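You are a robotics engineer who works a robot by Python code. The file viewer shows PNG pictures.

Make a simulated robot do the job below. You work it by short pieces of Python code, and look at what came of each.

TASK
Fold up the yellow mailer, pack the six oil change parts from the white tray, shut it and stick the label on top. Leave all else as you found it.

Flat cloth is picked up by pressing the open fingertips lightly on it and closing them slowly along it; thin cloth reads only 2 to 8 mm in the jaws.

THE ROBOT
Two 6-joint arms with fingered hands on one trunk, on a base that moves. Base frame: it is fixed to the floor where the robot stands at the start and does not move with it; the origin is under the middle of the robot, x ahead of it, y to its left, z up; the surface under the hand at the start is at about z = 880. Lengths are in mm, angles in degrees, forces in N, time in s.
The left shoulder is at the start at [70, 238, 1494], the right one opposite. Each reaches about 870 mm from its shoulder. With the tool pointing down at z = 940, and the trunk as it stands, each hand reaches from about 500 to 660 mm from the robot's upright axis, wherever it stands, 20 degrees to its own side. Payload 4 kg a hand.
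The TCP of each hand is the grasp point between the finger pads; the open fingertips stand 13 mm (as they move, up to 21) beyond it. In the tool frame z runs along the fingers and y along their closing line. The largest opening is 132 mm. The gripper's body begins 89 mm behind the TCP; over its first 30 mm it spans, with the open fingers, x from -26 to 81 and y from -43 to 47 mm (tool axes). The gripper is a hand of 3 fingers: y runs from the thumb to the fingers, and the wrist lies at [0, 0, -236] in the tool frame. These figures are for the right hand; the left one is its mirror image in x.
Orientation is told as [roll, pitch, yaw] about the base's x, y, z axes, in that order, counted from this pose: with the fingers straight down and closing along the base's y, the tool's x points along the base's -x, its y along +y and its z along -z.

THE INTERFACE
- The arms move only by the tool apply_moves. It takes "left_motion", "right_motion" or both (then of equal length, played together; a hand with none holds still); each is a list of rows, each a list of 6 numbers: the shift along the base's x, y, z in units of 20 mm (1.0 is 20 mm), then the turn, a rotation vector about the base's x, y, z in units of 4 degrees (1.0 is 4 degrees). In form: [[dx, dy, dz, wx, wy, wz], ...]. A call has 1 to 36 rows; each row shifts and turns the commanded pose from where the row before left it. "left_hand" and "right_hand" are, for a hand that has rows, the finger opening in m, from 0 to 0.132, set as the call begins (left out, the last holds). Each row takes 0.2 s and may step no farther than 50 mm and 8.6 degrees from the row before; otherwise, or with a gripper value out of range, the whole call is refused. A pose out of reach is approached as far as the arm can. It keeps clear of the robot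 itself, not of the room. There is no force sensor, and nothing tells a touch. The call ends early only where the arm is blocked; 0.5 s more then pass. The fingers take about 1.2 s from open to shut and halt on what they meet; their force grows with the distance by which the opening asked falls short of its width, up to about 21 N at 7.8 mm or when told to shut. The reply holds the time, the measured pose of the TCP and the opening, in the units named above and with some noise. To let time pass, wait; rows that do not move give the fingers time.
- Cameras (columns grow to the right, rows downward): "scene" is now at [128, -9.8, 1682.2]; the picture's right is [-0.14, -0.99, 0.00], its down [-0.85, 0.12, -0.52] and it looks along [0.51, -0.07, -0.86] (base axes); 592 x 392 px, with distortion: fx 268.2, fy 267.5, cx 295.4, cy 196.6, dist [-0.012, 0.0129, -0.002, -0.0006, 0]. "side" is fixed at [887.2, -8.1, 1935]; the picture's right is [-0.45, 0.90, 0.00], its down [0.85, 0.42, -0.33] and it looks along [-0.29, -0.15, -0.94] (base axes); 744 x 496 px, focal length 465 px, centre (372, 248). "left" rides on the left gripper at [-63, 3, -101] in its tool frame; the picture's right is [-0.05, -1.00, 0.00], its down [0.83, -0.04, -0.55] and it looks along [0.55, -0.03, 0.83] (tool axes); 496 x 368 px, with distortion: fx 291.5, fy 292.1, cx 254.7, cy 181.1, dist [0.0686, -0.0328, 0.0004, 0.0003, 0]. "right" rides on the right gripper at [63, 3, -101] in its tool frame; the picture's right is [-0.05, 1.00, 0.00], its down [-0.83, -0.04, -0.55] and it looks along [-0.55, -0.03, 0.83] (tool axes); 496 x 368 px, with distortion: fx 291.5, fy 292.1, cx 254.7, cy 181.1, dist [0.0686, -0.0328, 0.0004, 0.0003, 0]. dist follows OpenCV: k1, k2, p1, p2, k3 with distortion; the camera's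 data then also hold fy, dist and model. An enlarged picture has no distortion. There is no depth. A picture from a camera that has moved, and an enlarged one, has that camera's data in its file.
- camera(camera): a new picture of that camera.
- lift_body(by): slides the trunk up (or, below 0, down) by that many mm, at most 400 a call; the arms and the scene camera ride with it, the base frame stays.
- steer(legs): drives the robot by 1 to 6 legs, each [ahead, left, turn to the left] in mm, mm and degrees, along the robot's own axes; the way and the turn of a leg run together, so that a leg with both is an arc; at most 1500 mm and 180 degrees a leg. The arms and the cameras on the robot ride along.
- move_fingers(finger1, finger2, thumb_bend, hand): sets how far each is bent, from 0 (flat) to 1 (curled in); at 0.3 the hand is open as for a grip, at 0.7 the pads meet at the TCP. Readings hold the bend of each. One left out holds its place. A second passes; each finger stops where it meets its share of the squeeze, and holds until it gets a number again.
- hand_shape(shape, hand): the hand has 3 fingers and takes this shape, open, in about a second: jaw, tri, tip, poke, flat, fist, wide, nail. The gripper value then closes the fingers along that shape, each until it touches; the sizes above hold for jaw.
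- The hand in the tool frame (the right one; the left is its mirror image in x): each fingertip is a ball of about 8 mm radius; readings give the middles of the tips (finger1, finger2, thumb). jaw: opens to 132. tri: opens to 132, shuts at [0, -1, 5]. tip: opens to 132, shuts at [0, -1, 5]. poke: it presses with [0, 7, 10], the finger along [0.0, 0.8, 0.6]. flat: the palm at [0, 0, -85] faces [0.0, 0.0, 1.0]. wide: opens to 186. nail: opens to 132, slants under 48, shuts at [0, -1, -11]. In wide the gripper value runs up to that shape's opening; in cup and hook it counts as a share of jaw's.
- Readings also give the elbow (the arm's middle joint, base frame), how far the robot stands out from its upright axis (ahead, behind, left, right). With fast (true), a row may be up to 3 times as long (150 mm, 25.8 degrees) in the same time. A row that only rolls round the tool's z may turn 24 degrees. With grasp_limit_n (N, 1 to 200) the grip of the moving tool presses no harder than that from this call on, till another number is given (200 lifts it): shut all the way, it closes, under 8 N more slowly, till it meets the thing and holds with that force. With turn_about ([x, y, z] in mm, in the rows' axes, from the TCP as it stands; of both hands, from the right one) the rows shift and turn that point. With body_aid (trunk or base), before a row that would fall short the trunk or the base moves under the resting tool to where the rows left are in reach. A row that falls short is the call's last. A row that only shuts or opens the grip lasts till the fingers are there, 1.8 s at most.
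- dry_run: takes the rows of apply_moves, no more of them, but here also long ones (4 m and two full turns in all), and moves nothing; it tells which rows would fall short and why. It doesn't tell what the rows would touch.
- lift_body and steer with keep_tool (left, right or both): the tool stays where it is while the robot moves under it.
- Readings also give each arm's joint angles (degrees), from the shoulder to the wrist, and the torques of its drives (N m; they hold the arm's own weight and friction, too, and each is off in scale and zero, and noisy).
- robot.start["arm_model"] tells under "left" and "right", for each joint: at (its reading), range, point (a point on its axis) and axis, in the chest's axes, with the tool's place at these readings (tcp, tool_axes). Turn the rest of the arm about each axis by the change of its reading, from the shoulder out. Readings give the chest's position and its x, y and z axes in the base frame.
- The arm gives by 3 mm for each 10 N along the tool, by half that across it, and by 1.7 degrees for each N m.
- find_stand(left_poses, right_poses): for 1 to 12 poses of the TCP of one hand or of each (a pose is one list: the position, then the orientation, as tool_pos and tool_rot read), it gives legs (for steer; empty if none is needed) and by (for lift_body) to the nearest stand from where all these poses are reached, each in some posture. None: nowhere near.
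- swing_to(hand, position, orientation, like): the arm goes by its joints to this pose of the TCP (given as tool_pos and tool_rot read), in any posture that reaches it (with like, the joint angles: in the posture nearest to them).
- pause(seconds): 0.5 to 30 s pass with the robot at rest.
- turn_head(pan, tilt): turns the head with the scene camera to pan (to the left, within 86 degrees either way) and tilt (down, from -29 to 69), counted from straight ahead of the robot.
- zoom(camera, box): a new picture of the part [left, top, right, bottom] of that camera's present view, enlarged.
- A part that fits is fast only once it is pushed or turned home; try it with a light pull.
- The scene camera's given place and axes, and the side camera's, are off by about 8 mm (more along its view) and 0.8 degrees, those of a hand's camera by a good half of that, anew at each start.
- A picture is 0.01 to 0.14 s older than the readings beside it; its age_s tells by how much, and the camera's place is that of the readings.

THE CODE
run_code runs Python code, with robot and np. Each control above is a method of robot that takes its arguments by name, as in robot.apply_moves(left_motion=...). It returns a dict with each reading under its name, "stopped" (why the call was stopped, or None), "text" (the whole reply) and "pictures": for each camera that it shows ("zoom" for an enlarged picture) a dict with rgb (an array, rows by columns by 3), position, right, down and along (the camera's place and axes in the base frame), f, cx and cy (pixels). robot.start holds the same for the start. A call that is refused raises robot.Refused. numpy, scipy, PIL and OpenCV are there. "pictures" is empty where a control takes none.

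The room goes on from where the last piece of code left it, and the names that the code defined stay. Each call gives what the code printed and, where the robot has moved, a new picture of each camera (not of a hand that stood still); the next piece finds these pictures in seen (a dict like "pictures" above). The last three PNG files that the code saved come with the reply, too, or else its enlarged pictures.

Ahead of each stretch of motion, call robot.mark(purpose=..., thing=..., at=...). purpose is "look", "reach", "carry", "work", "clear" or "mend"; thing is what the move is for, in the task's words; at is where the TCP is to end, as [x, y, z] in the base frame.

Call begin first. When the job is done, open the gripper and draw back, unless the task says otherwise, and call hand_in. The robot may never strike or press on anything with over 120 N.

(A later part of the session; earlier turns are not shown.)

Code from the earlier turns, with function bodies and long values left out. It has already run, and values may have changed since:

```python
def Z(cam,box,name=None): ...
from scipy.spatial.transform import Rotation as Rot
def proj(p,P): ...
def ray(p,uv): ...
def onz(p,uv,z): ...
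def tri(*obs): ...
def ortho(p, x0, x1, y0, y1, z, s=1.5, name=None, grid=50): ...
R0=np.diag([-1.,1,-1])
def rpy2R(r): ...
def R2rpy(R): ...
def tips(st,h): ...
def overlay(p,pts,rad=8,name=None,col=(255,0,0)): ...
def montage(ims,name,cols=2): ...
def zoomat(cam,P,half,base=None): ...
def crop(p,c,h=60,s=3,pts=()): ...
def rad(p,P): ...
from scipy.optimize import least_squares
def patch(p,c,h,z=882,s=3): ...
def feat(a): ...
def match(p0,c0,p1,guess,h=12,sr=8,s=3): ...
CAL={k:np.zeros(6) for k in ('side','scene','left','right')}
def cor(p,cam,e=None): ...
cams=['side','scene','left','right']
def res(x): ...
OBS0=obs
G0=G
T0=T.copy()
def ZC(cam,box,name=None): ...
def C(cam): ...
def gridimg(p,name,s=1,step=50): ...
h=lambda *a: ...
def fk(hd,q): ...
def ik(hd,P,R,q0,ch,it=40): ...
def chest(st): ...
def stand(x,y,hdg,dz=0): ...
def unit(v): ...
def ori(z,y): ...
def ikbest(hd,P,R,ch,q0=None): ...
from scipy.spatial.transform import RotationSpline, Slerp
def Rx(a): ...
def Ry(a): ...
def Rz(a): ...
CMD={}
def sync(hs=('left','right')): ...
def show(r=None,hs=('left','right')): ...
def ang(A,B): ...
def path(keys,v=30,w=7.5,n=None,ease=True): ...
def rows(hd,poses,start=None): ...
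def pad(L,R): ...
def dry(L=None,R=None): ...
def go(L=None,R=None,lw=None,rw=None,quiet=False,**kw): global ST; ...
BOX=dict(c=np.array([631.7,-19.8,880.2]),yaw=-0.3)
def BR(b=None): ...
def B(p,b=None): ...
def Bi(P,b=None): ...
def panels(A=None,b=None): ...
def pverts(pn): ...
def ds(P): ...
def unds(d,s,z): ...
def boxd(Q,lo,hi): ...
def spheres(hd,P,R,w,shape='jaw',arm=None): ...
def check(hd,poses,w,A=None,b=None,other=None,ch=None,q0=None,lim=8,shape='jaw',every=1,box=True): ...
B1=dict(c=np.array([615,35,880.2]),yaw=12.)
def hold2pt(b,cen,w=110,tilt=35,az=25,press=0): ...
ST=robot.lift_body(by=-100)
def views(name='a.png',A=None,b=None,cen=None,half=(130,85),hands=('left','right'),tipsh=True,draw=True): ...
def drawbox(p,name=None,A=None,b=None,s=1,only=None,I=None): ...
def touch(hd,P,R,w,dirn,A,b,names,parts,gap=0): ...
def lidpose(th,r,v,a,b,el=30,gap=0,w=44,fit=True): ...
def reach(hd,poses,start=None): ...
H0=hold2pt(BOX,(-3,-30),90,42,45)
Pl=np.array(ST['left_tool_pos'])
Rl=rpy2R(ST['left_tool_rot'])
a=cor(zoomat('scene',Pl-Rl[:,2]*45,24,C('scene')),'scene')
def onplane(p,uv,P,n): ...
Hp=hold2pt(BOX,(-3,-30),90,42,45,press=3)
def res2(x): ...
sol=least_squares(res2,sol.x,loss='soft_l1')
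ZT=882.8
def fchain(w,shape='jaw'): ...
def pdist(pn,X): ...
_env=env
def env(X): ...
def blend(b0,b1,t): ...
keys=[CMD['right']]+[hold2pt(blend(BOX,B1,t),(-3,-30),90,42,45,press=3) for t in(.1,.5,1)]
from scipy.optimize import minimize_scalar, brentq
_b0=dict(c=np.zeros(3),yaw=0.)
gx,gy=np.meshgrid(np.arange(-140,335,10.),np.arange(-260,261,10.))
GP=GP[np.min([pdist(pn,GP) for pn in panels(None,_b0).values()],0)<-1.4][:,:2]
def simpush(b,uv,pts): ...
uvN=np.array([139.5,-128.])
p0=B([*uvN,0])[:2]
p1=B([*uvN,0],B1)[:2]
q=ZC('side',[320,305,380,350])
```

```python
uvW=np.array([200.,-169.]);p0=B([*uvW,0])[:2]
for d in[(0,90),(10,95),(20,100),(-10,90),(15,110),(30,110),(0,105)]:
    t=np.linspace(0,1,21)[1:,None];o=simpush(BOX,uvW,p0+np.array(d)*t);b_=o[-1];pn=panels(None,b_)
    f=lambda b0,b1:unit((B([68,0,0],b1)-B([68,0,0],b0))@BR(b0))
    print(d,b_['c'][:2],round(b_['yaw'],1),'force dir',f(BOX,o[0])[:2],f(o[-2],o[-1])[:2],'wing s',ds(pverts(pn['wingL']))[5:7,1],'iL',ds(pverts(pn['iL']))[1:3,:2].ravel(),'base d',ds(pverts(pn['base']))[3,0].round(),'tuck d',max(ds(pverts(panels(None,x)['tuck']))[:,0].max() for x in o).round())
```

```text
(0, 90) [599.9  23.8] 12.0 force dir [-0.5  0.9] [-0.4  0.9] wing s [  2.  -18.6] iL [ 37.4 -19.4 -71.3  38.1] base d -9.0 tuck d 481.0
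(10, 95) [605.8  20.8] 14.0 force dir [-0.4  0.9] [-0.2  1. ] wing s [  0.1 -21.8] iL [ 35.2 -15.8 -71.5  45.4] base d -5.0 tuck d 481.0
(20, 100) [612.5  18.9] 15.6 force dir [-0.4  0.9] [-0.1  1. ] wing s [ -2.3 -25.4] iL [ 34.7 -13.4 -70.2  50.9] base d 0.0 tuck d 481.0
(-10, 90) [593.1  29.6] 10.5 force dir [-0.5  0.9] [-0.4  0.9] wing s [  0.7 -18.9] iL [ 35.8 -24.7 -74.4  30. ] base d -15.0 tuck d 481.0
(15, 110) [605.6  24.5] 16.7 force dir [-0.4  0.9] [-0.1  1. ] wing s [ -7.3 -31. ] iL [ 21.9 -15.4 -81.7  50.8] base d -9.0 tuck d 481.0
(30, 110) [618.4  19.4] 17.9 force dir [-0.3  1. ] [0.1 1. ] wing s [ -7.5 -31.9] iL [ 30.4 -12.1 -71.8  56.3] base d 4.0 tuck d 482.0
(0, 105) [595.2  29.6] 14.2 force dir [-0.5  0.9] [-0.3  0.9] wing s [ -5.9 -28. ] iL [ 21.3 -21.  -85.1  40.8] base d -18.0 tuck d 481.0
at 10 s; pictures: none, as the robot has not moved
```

```python
def thumbpose(p,az=50,tilt=30,w=90,up=12):
    y=w/2+8.5;f1=np.array([12,y,5.]);th=np.array([0,-y-.5,4.1])
    R=Rz(az)@Ry(-tilt)@R0;d=R@(f1-th);ax=unit(np.cross(d,[0,0,1]));L=np.linalg.norm(d)
    R=Rot.from_rotvec(ax*(np.arcsin(up/L)-np.arcsin(d[2]/L))).as_matrix()@R
    return np.array(p,float)-R@th,R
zt=888.3;p0=B([*uvW,0])[:2];pa=p0+[0,-14]
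k1=[CMD['right'],(CMD['right'][0]+[3,-3,16],CMD['right'][1],12),thumbpose([pa[0]-6,pa[1]+4,912]),(*thumbpose([*pa,zt+5]),10),(*thumbpose([*pa,zt]),5)]
Rp1=path(k1);Rp2=path([Rp1[-1],thumbpose([*p0,zt]),thumbpose([*(p0+np.array([15,110])*.5),zt])],v=10)
check('right',Rp1+Rp2,90,every=3);t=reach('right',Rp1+Rp2);print(t[:100])
if t.startswith('every'):
    robot.mark(purpose='mend',thing='yellow mailer',at=Rp2[-1][0].tolist())
    go(R=Rp1+Rp2);print(tips(ST,'right'))
    t=np.linspace(0,.5,11)[1:,None];Bh=simpush(BOX,uvW,p0+np.array([15,110])*t)[-1]
    V=views(b=Bh,cen=(700,20,900))
```

```text
0 [620   5 902] [  -7   -5  103   33  -77 -149]  table:thtip:6 base:thtip:3 front:f1tip:5
3 [649 -25 917] [  -1    0  101   35  -81 -143]  
6 [ 725 -107  923] [  15   11   83   42  -83 -141]  
9 [ 781 -166  925] [  30   14   63   42  -84 -145]  
12 [ 789 -172  903] [  32   14   54   41  -80 -148]  table:thtip:2
15 [ 789 -157  901] [  32   12   55   40  -80 -147]  table:thtip:0 wingR:thtip:-2
18 [ 792 -127  901] [  32    9   57   37  -80 -145]  table:thtip:0 wingR:thtip:-3
21 [ 797 -103  901] [  32    6   56   35  -79 -144]  table:thtip:0 lid:thtip:3 wingR:thtip:-3
every row is in reach
right fingertips at the last pose, as now bent (base frame): [[747.0, -74.0, 9
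t 15.1 stopped None base [170.4, 75.6, 0.1] chest z 1393.9
right [ 795.5 -104.7  903.6] err [-1.2 -2.1  2.5] [-0.4 -0.5  0.1] w 90.5 q [  30.1    6.7   60.5   34.5  -80.3 -142.9] 
    tq [16.18, 0.25, 5.73, 0.36, -0.14, 0.12] tips [[11.7, 53.0, 4.2], [-12.4, 52.6, 5.0], [0.3, -54.6, 3.8]]
[[ 749.   -76.4  902.9]
 [ 764.4  -61.4  913.7]
 [ 837.4 -137.7  891.4]]
at 15 s; pictures: scene, right, side, a.png
```

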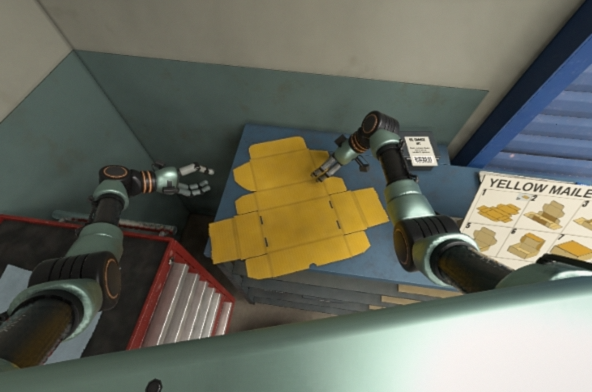

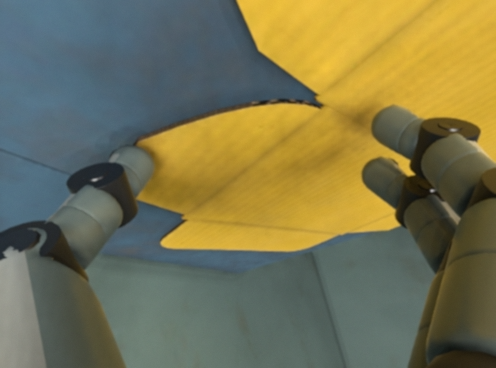

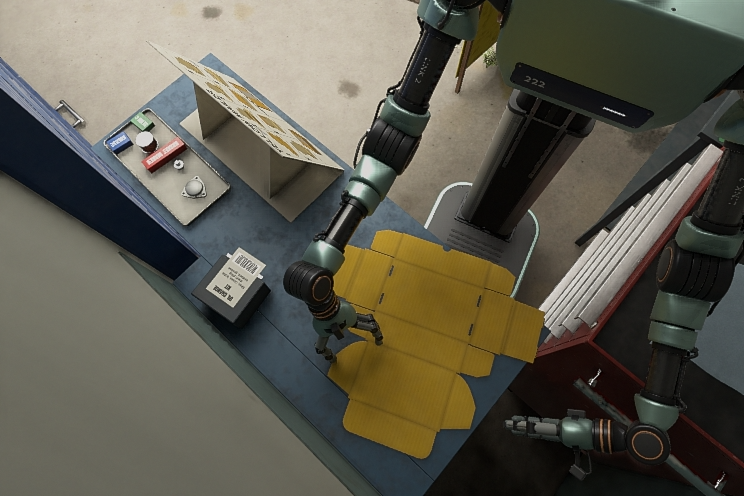

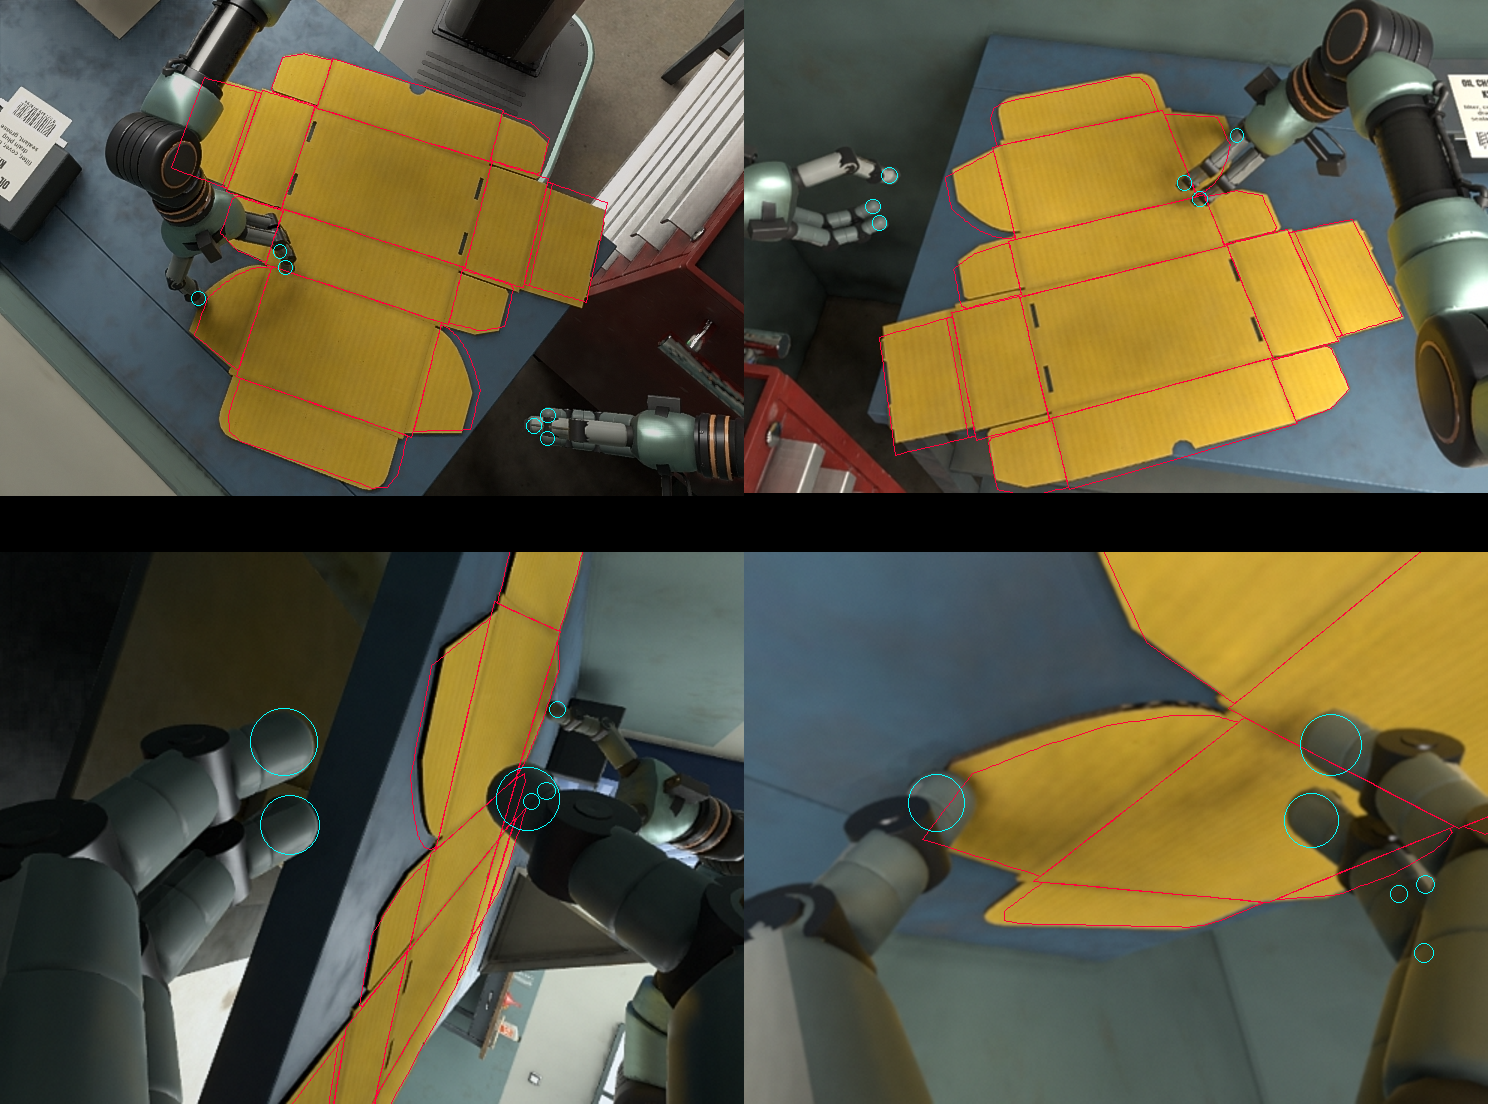

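```python
from scipy import ndimage as ndi
def yellow(rgb):
    a=rgb.astype(float);return (a[...,0]-a[...,2])/(a.sum(-1)+40)
def fitflat(ps_,b0,names=None,A=None):
    data=[]
    for p in ps_:
        m=ndi.gaussian_filter(yellow(p['rgb']),.7)>.13
        data.append((p,ndi.distance_transform_edt(~m)-ndi.distance_transform_edt(m)+np.where(m,.5,-.5)))
    pn=panels(A,dict(c=np.array([0,0,0.]),yaw=0));E=[]
    for n,q in pn.items():
        if names and n not in names: continue
        V=pverts(q);cen=V.mean(0)
        for a_,b_ in zip(V,np.roll(V,-1,0)):
            L=np.linalg.norm(b_-a_)
            for t in np.arange(3,L-2,5):
                X=a_+(b_-a_)*t/L;o=unit(np.cross(b_-a_,q[0][1][:,2]));o*=np.sign(o@(X-cen))
                if min(pdist(z,(X+o*6)[None])[0] for z in pn.values())>2: E.append(X)
    E=np.array(E)
    def r(x):
        b=dict(c=np.array([x[0],x[1],ZT]),yaw=x[2]);o=[]
        for p,sd in data:
            X=B(E,b);uv=proj(p,X);o.append(ndi.map_coordinates(sd,uv[:,::-1].T,order=1,cval=50)*np.linalg.norm(X-p['position'],axis=1)/p['f'])
        return np.concatenate(o)
    x=np.r_[b0['c'][:2],b0['yaw']]
    for fs in(5,2,1): s_=least_squares(r,x,loss='cauchy',f_scale=fs,diff_step=None,x_scale=[1,1,.3]);x=s_.x
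    print('fit',x,'inliers',(abs(s_.fun)<1.5).mean().round(2));return dict(c=np.array([x[0],x[1],ZT]),yaw=x[2])
BOX0=dict(BOX);Bh2=fitflat([V['side'],V['scene']],Bh);print(Bh, Bi(tips(ST,'right')[2],Bh2))
ZC('right',[60,100,220,220],'a.png');None
```

```text
fit [620.    3.4   6.4] inliers 0.76
{'c': array([616.8,   4.9, 882.8]), 'yaw': np.float64(7.90857266548456)} [ 200.3 -164.5    8.6]
at 15 s; pictures: a.png
```

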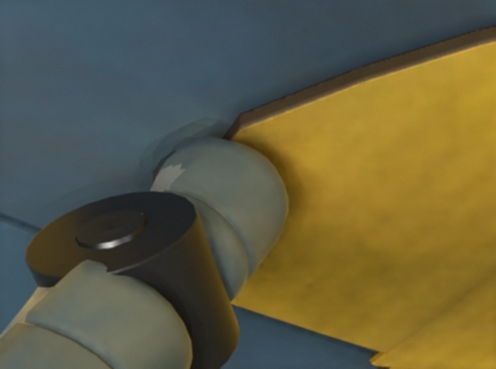

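```python
BOX=Bh2;uvW=np.array([200.3,-164.5]);p0=B([*uvW,0])[:2]
d=np.array([7,62.]);t=np.linspace(0,1,13)[1:,None];Bh=simpush(BOX,uvW,p0+d*t)[-1];print(Bh,ds(pverts(panels(None,Bh)['wingL']))[5:7,1])
Rp=path([CMD['right'],(CMD['right'][0]+[*d,0],CMD['right'][1])],v=10)
robot.mark(purpose='mend',thing='yellow mailer',at=Rp[-1][0].tolist())
go(R=Rp);print(tips(ST,'right'))
V=views(b=Bh,cen=(700,40,900));BOX=fitflat([V['side'],V['scene']],Bh);print(Bi(tips(ST,'right')[2]),ds(pverts(panels()['wingL']))[5:7,1])
V=views(cen=(700,40,900))
```

```text
{'c': array([606.1,  26.2, 882.8]), 'yaw': np.float64(16.241062957072835)} [ -8.5 -31.9]
t 17.1 stopped None base [170.4, 75.6, 0.1] chest z 1393.9
right [802.2 -43.2 902.5] err [-1.5 -2.6  1.4] [-0.3 -0.5  0.1] w 90.5 q [  31.4   -0.3   59.1   27.9  -78.3 -139.9] 
    tq [16.39, -1.44, 5.52, 0.43, -0.18, 0.1] tips [[11.7, 53.0, 4.2], [-12.4, 52.6, 5.0], [0.3, -54.6, 3.8]]
[[755.7 -14.9 901.9]
 [771.2   0.2 912.7]
 [844.  -76.3 890.2]]
fit [608.   29.6  15.4] inliers 0.57
[ 199.4 -164.9    7.4] [-11.2 -34. ]
at 17 s; pictures: scene, right, side, a.png
```

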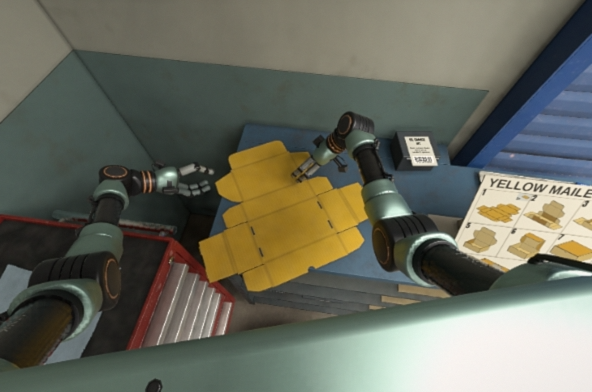

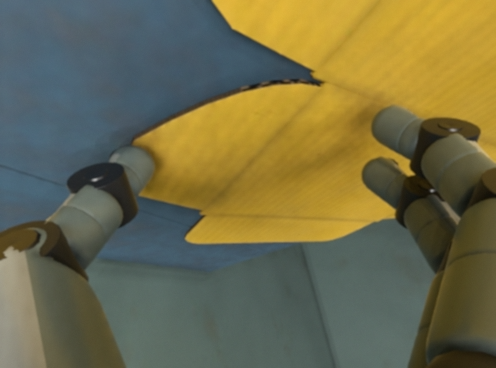

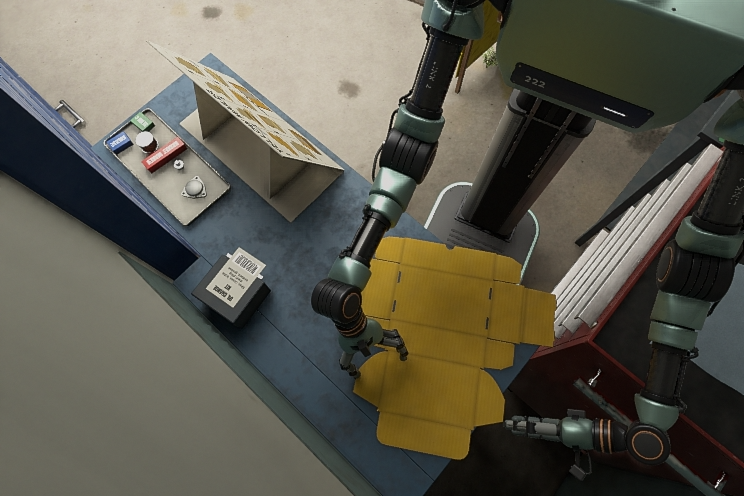

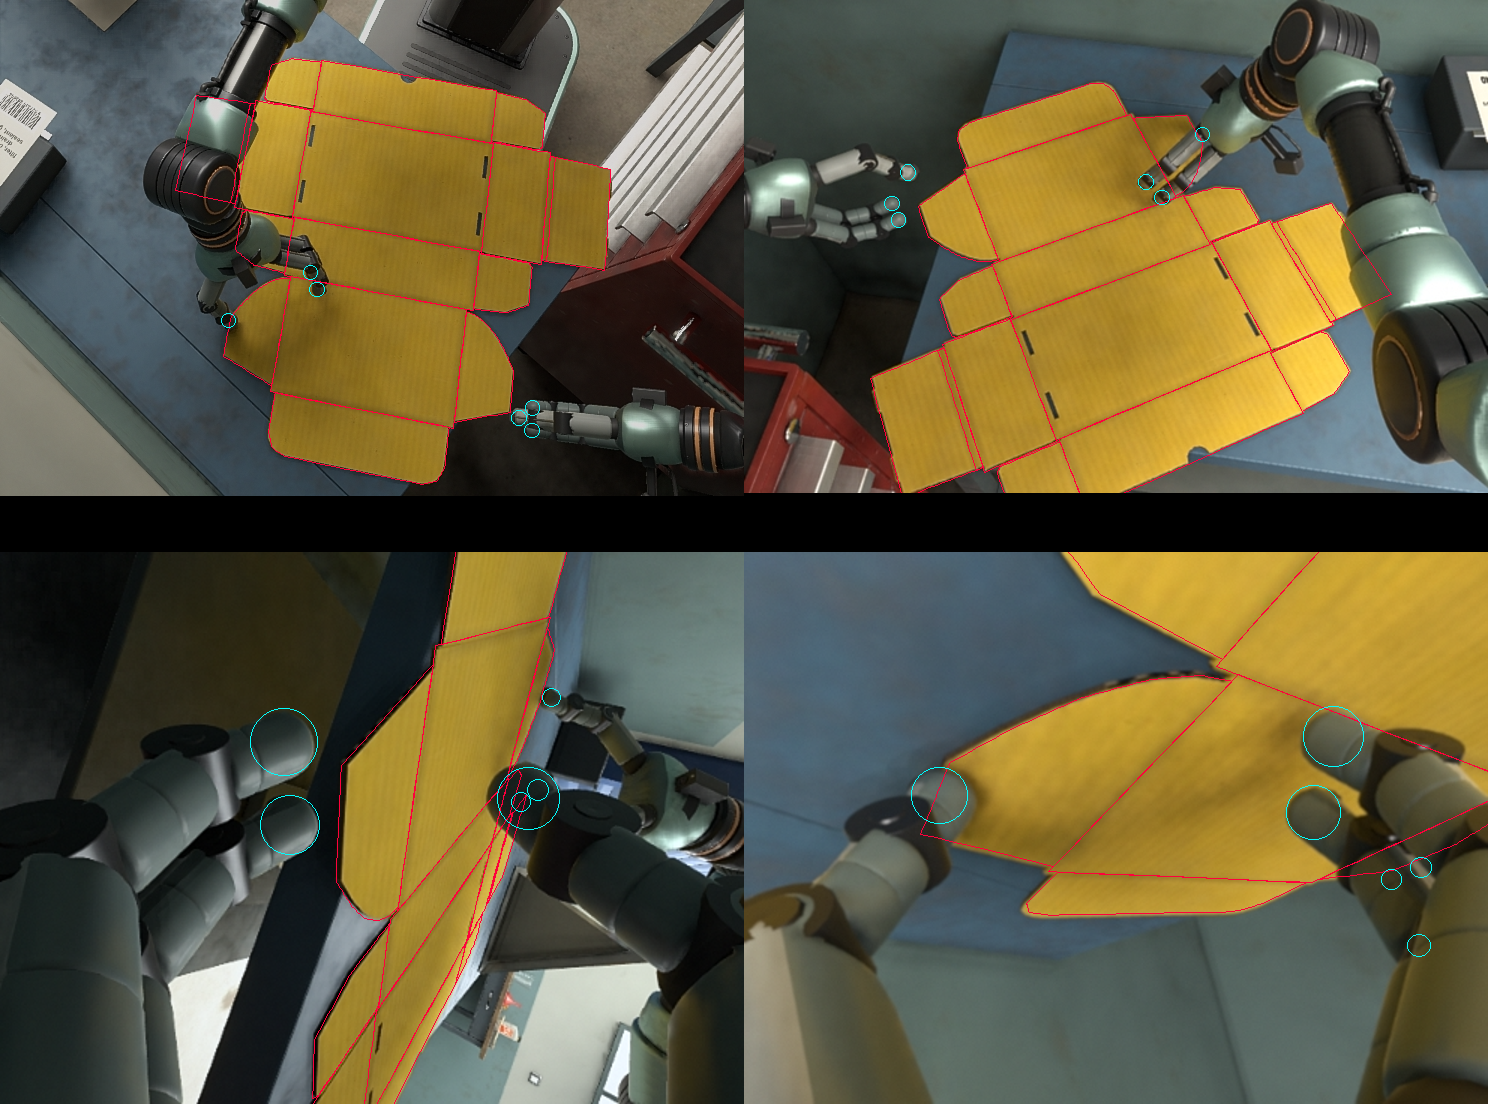

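```python
H1=hold2pt(BOX,(-3,-30),90,42,40,press=3)
check('right',[H1]*2,90,A=[dict(back=a) for a in(115,122)])
LP=[lidpose(0,158,195,.15,BOX,28,fit=False),lidpose(0,158,153,.15,BOX,28,7),lidpose(0,158,153,.15,BOX,28),lidpose(10,155,150,.1,BOX,28),lidpose(25,150,140,0,BOX,28),lidpose(45,135,115,-.2,BOX,28),lidpose(65,112,94,-.23,BOX,27),lidpose(90,105,92,0,BOX,26),lidpose(115,105,92,.12,BOX,26)]
check('left',[CMD['left']]+LP,44,A=[dict(back=a) for a in(0,0,0,0,10,25,45,65,90,115)],other=(*H1,90))
for p in LP[:3]: print(Bi(p[0]+np.array([[-12,30.3,5.2],[12,30.3,5.2],[0,-31,4]])@p[1].T).round().tolist())
print(reach('left',LP)[:150],reach('right',[H1])[:150])
```

```text
0 [614   1 895] [  -9   -4  104   33  -75 -148]  table:thtip:-0 base:thtip:-4
1 [614   1 895] [  -9   -4  104   33  -75 -148]  table:thtip:-0 base:thtip:-4
0 [794 266 911] [ 34  13  37  75 -74  78]  
1 [777 268 902] [ 25  14  48  79 -70  83]  
2 [789 228 894] [ 27  10  45  75 -67  82]  table:f2tip:3 wingL:f2:7
3 [789 228 901] [ 26  10  48  75 -67  84]  table:f2tip:3 wingL:f2:0
4 [780 222 927] [ 25  10  55  73 -72  77]  wingL:f2:0
5 [759 208 963] [ 23  10  64  72 -79  65]  wingL:f2tip:0
6 [719 178 992] [ 24   8  69  70 -92  48]  lid:f1tip:2 wingL:f1tip:0
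7 [676 151 994] [ 16   6  80  69 -93  34]  lid:f1tip:2 wingL:f1:0
8 [629 135 989] [ -2   4 101  65 -80  15]  lid:f1tip:2 wingL:f1:0
9 [585 125 971] [-15   0 110  61 -72 -11]  lid:f2tip:0 wingL:f2tip:2
[[237.0, 196.0, -10.0], [213.0, 192.0, -10.0], [230.0, 167.0, 45.0]]
[[237.0, 154.0, -18.0], [213.0, 150.0, -18.0], [230.0, 125.0, 37.0]]
[[237.0, 154.0, -11.0], [213.0, 150.0, -11.0], [230.0, 125.0, 44.0]]
every row is in reach
left fingertips at the last pose, as now bent (base frame): [[610.0, 119.0, 991.0], [616.0, 132.0, 972.0], [558.0, 115.0, 958.0] every row is in reach
right fingertips at the last pose, as now bent (base frame): [[565.0, 26.0, 888.0], [576.0, 40.0, 904.0], [658.0, -28.0, 889.0]]
at 17 s; pictures: scene, side
```

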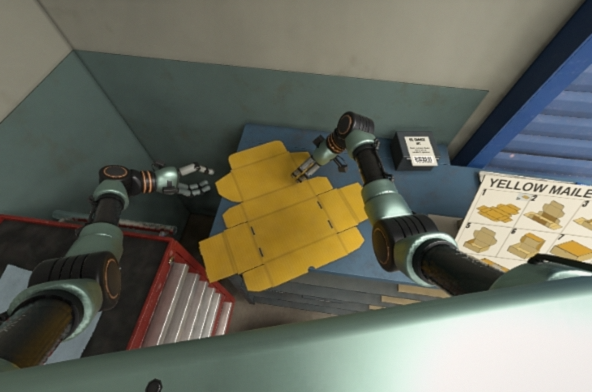

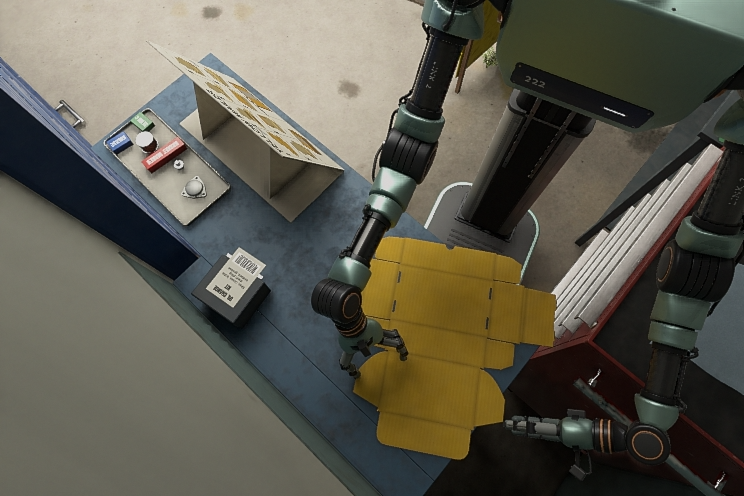

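```python
def mid(a,b,t=.5,dz=0): return (a[0]+(b[0]-a[0])*t+[0,0,dz],Slerp([0,1],Rot.from_matrix([a[1],b[1]]))(t).as_matrix())
def up(a,dz,v=None): return (a[0]+[0,0,dz],a[1])+((v,) if v else ())
Rp=path([CMD['right'],(CMD['right'][0]+[-8,-2,18],CMD['right'][1],15),mid(CMD['right'],H1,.5,28),up(H1,16),(*H1,6)])
u0=lidpose(0,158,155.5,.15,BOX,28,7);a0=(u0[0]+BR()@[0,22,0],u0[1])
Lp=path([CMD['left'],a0,u0],v=10)
Lp=[CMD['left']]*(len(Rp)-len(Lp))+Lp
check('left',Lp[-8:],44);print(reach('right',Rp)[:60])
robot.mark(purpose='reach',thing='yellow mailer',at=u0[0].tolist())
go(Lp,Rp)
keys=[CMD['left'],(*lidpose(0,158,155.5,.15,BOX,28),7),(*lidpose(8,156,154,.11,BOX,28),10),(*lidpose(16,153,146,.05,BOX,28),12),(*lidpose(25,150,138,0,BOX,28),12)]
robot.mark(purpose='work',thing='yellow mailer',at=keys[-1][0].tolist())
go(L=path(keys));show(hs=['right'])
V=views(A=dict(back=25),cen=(700,60,920))
```

```text
0 [794 266 911] [ 34  13  37  75 -74  78]  
1 [794 266 911] [ 34  13  37  75 -74  78]  
2 [790 264 906] [ 32  13  39  75 -73  79]  
3 [785 259 898] [ 29  13  42  77 -71  80]  
4 [782 253 894] [ 27  12  45  77 -68  81]  
5 [783 245 894] [ 26  12  46  77 -68  82]  
6 [785 235 894] [ 27  11  46  76 -67  82]  wingL:f2tip:7
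7 [788 230 894] [ 27  10  45  76 -67  82]  table:f2tip:5 wingL:f2:7
every row is in reach
right fingertips at the last pose, as 
t 20.7 stopped None base [170.4, 75.6, 0.1] chest z 1395.2
left [788.4 230.9 895.1] err [0.5 0.8 0.9] [-0.   0.3 -0.1] w 43.9 q [ 26.6  10.3  46.1  75.7 -67.1  82.8] 
    tq [12.44, 2.59, 5.88, 0.68, -0.03, 0.06] tips [[-11.9, 30.1, 5.4], [11.8, 30.4, 5.0], [0.0, -31.0, 4.0]]
right [614.3   0.6 901. ] err [-0.  -0.1  5.8] [-0.1 -0.6  0. ] w 90.6 q [ -10.1   -4.2  105.9   33.1  -75.4 -148. ] 
    tq [2.65, 0.15, 2.38, -0.42, -0.43, 0.12] tips [[11.9, 53.7, 5.4], [-12.4, 52.6, 5.0], [0.3, -54.6, 3.8]]
t 23.0 stopped None base [170.4, 75.6, 0.1] chest z 1394.3
left [760.5 207.  963.8] err [0.9 1.3 1.9] [ 0.1  0.2 -0.2] w 43.9 q [ 22.9  10.5  65.   71.3 -79.8  65.7] 
    tq [12.35, 1.4, 6.64, 1.42, -0.34, -0.17] tips [[-11.8, 30.9, 4.8], [12.1, 30.1, 5.9], [0.0, -31.0, 4.0]]
t 23.0 stopped None base [170.4, 75.6, 0.1] chest z 1394.3
right [614.1   0.6 901.1] err [-0.2 -0.1  5.9] [-0.1 -0.6 -0.1] w 90.2 q [ -10.3   -4.2  106.1   33.1  -75.3 -147.9] 
    tq [1.51, -0.8, 3.13, -0.6, -0.27, -0.03] tips [[11.6, 52.9, 5.1], [-12.4, 52.6, 5.0], [-0.2, -54.2, 4.0]]
at 23 s; pictures: scene, right, left, side, a.png
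```

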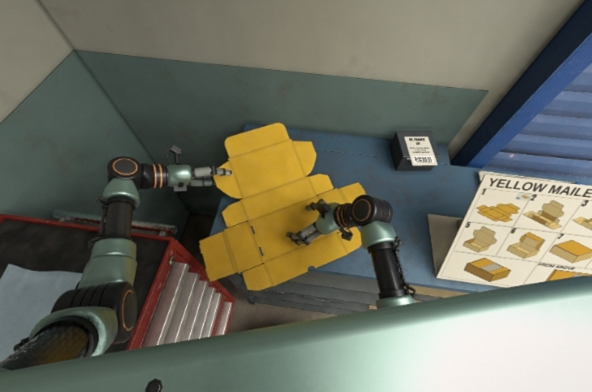

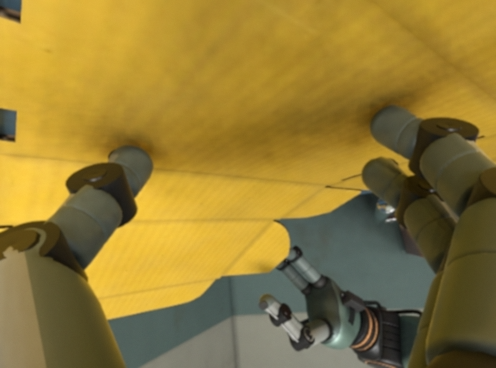

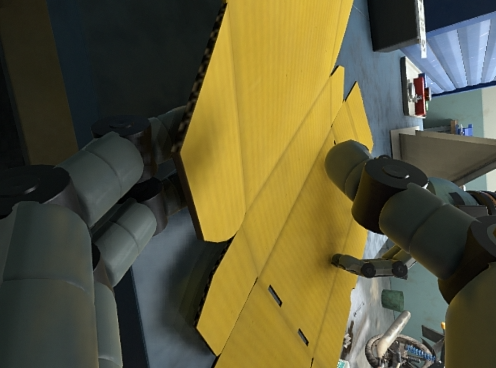

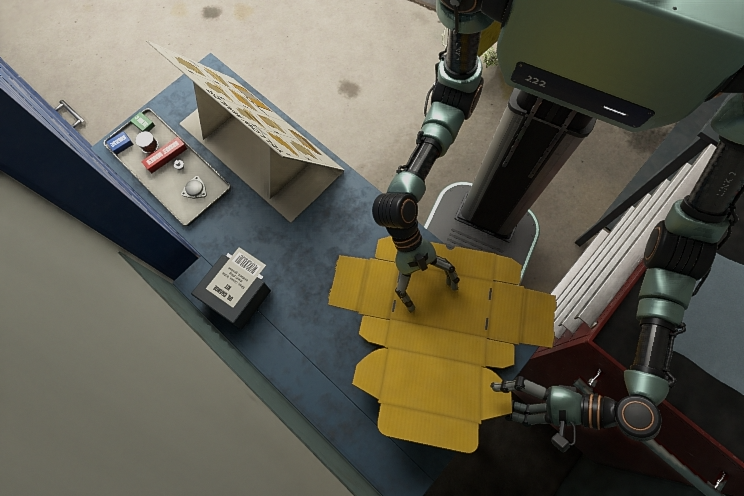

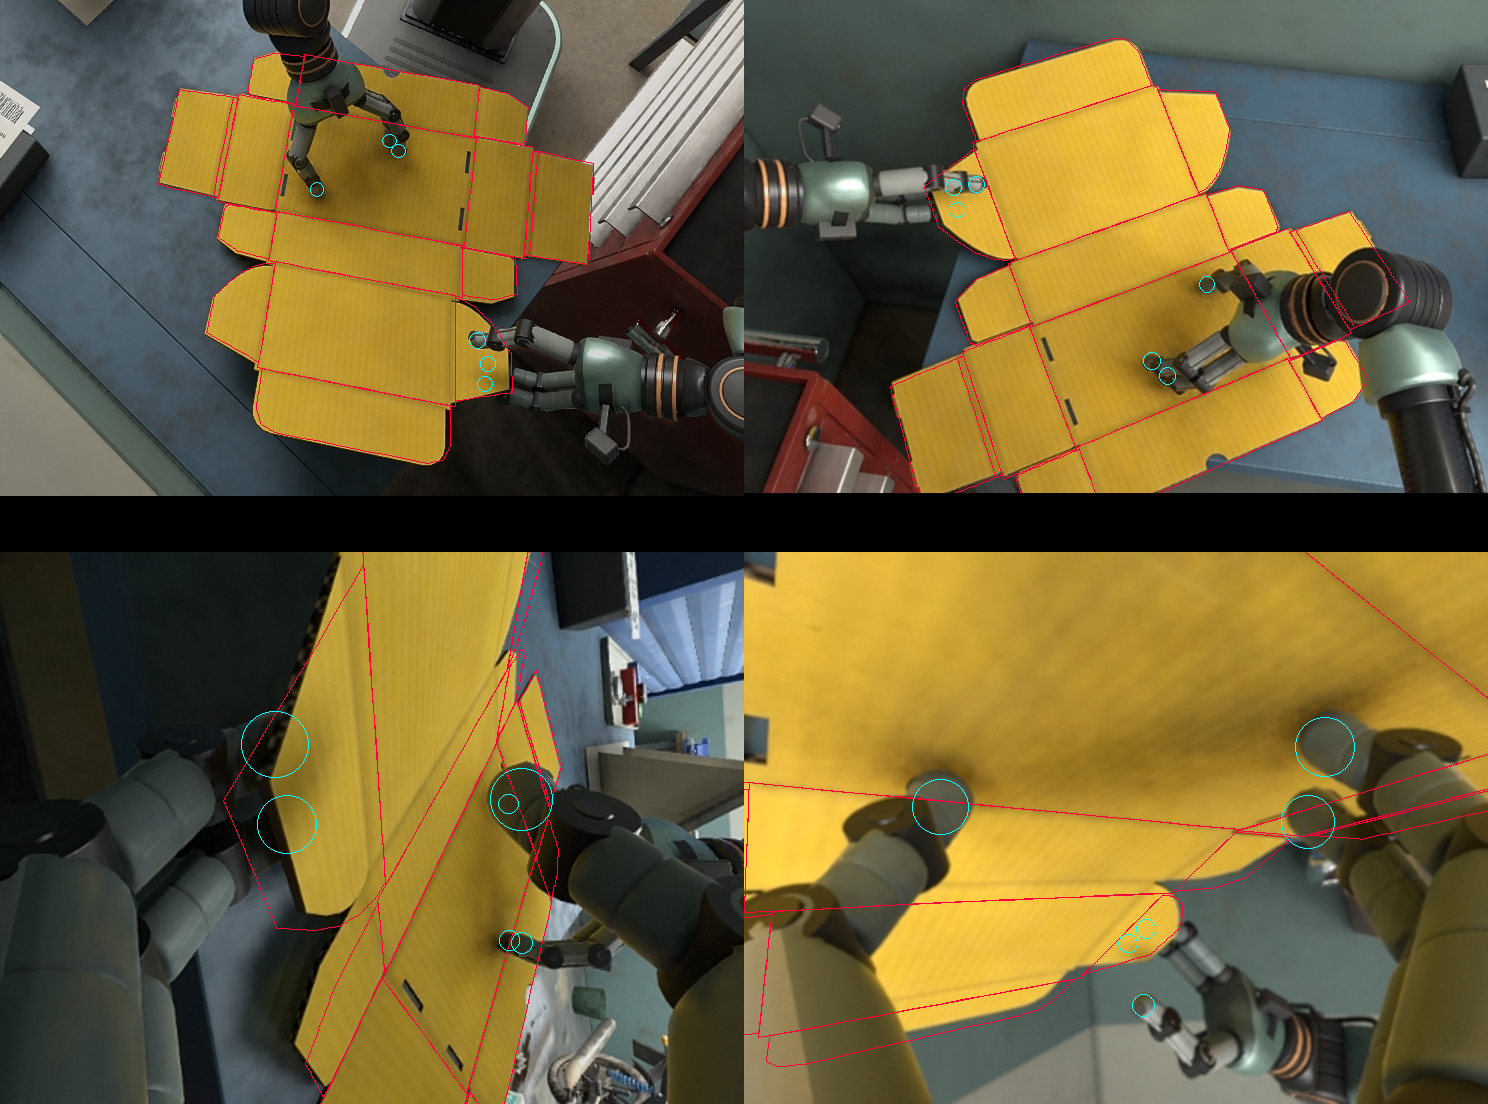

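```python
keys=[CMD['left']]+[(*p,14) for p in[lidpose(45,135,112,-.2,BOX,28),lidpose(65,112,94,-.23,BOX,27),lidpose(85,103,91,-.05,BOX,26),lidpose(106,100,91,.08,BOX,26)]]
Lp=path(keys,w=6);print(len(Lp),reach('left',Lp)[:60])
robot.mark(purpose='work',thing='yellow mailer',at=keys[-1][0].tolist())
go(L=Lp);show(hs=['right'])
V=views(A=dict(back=106),cen=(640,40,960))
```

```text
16 every row is in reach
left fingertips at the last pose, as n
t 26.6 stopped None base [170.4, 75.6, 0.1] chest z 1393.4
left [600.8 126.7 977. ] err [ 0.3 -0.8  2.2] [0.3 0.1 0.1] w 44.0 q [-11.1   1.4 107.9  61.7 -74.5  -0.8] 
    tq [4.22, 0.19, 6.34, 0.42, -0.19, 0.1] tips [[-11.4, 30.4, 5.1], [11.9, 29.7, 4.8], [0.0, -31.0, 4.0]]
t 26.6 stopped None base [170.4, 75.6, 0.1] chest z 1393.4
right [614.1   0.2 901.1] err [-0.2 -0.5  5.9] [-0.  -0.5  0.2] w 90.1 q [ -10.    -4.1  105.8   33.3  -75.5 -148. ] 
    tq [1.32, -0.93, 2.9, -0.61, -0.4, 0.05] tips [[11.6, 52.9, 5.1], [-12.4, 52.6, 5.0], [0.0, -54.2, 4.1]]
at 27 s; pictures: scene, left, side, a.png
```

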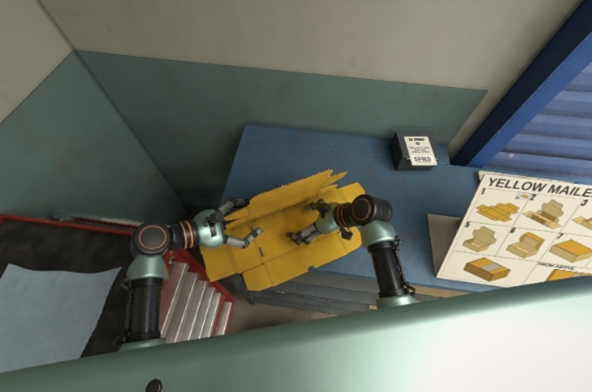

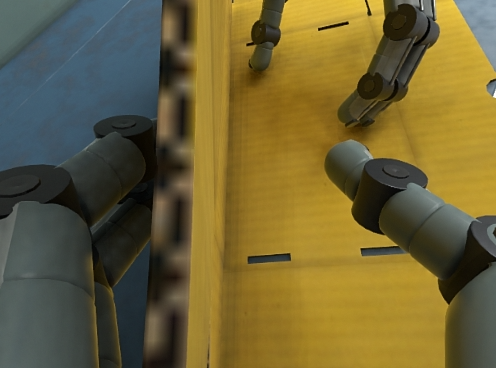

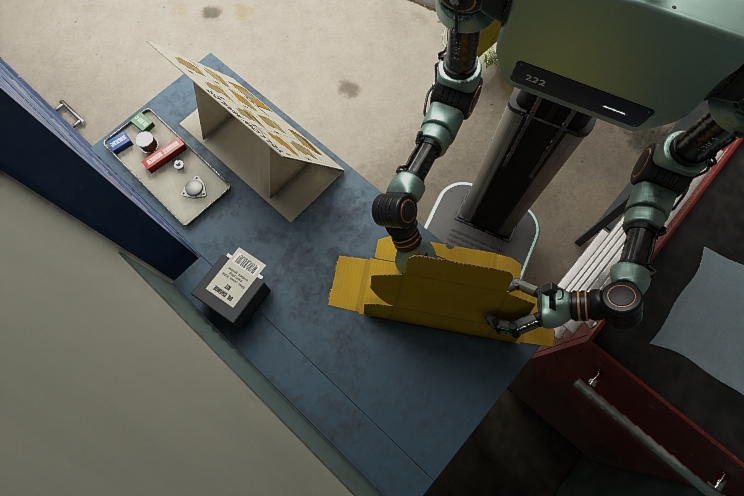

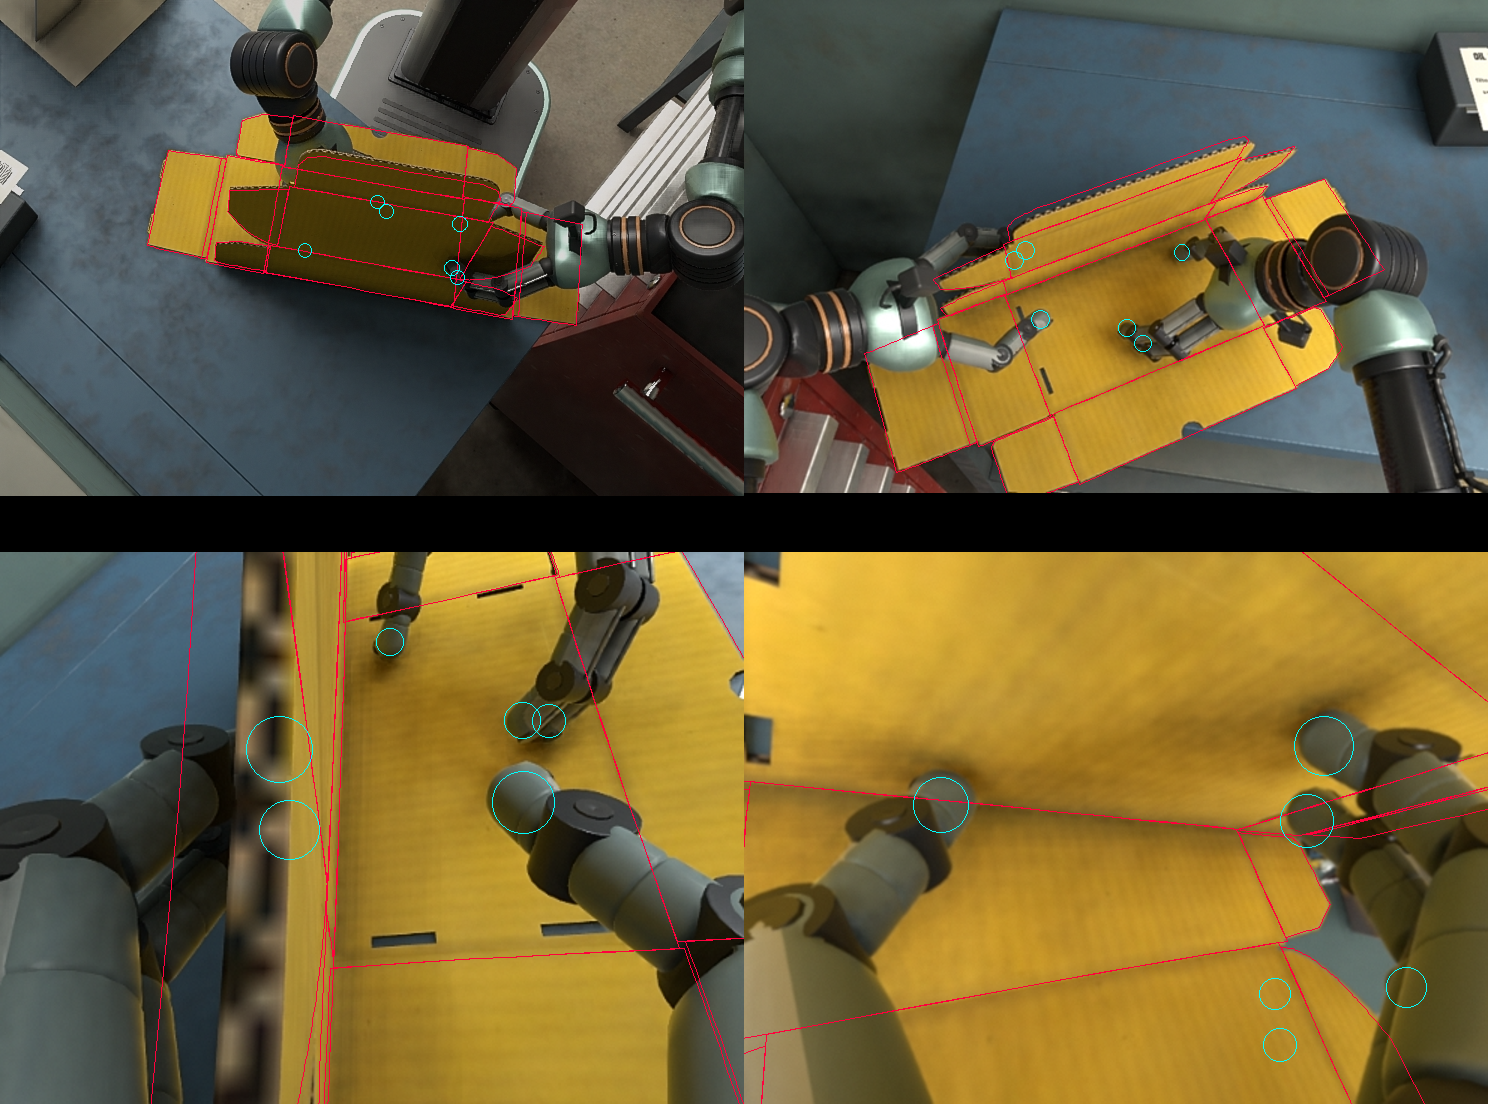

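```python
Lp=path([CMD['left'],(*lidpose(93,101,91,0,BOX,26),10),(*lidpose(80,103,91,-.08,BOX,26),10)])
robot.mark(purpose='clear',thing='yellow mailer',at=Lp[-1][0].tolist())
go(L=Lp)
V=views(A=dict(back=80),cen=(640,40,960))
```

```text
t 28.5 stopped None base [170.4, 75.6, 0.1] chest z 1393.4
left [647.1 138.2 991.4] err [-0.2 -1.   2.9] [0.1 0.1 0.1] w 42.8 q [  3.8   4.9  94.8  67.4 -84.5  23.8] 
    tq [7.5, 0.87, 6.26, 0.78, -0.06, 0.07] tips [[-12.4, 29.0, 6.2], [11.9, 29.7, 4.8], [0.0, -31.0, 4.0]]
at 28 s; pictures: scene, left, side, a.png
```

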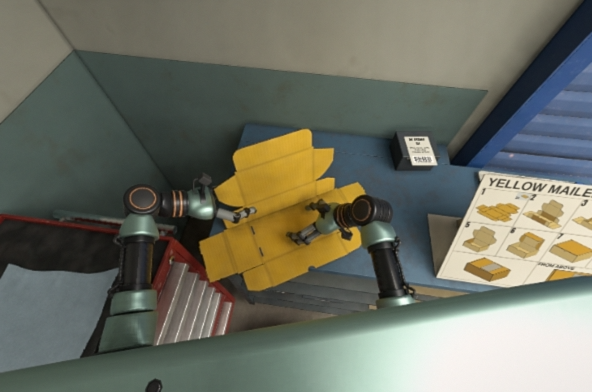

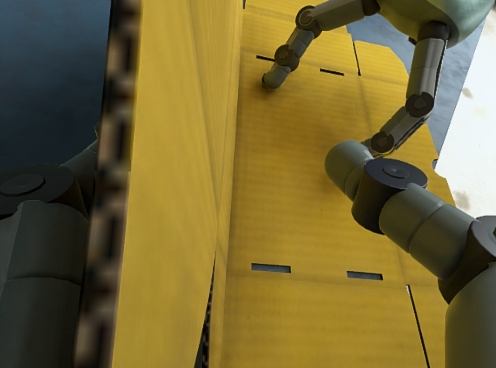

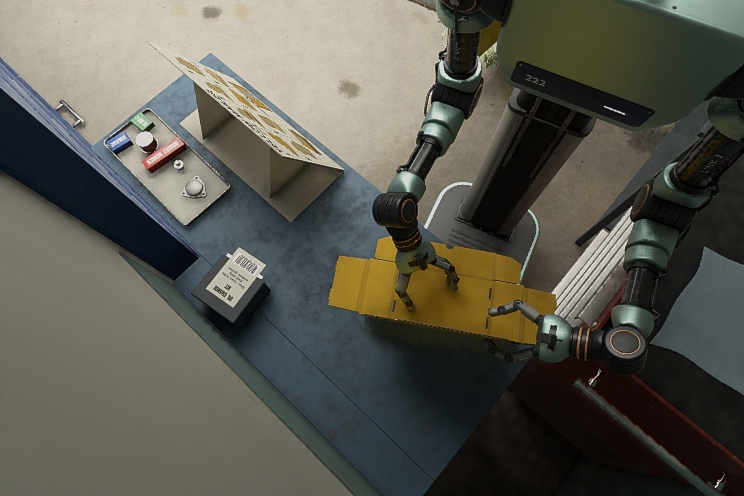

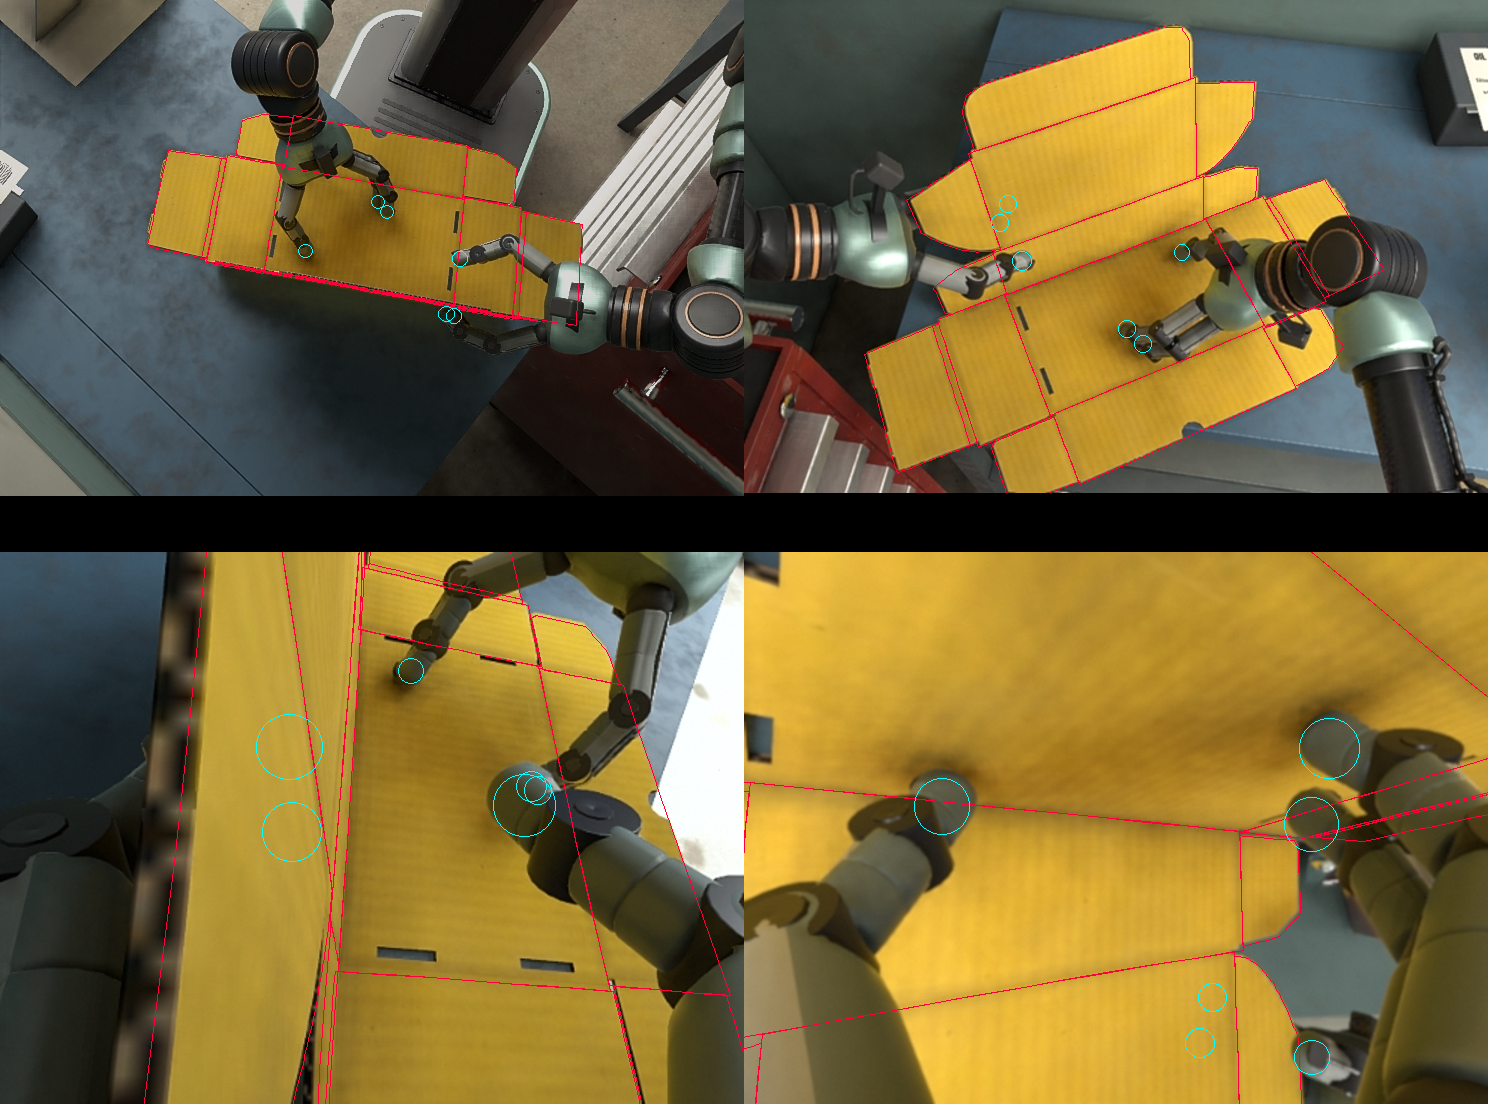

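```python
Lp=path([CMD['left'],(*lidpose(71,104,92,-.17,BOX,27),10),(*lidpose(62,106,94,-.23,BOX,27),10)])
go(L=Lp)
V=views(A=dict(back=62),cen=(660,40,960))
```

```text
t 29.9 stopped None base [170.4, 75.6, 0.1] chest z 1394.3
left [682.1 151.1 987. ] err [ 1.  -0.1  1.7] [0.3 0.1 0.1] w 42.9 q [ 16.8   5.6  78.3  68.3 -93.1  35.7] 
    tq [10.25, 1.57, 6.29, 0.89, 0.02, 0.11] tips [[-12.4, 29.0, 6.2], [11.9, 29.7, 4.8], [0.0, -31.0, 4.0]]
at 30 s; pictures: scene, left, side, a.png
```

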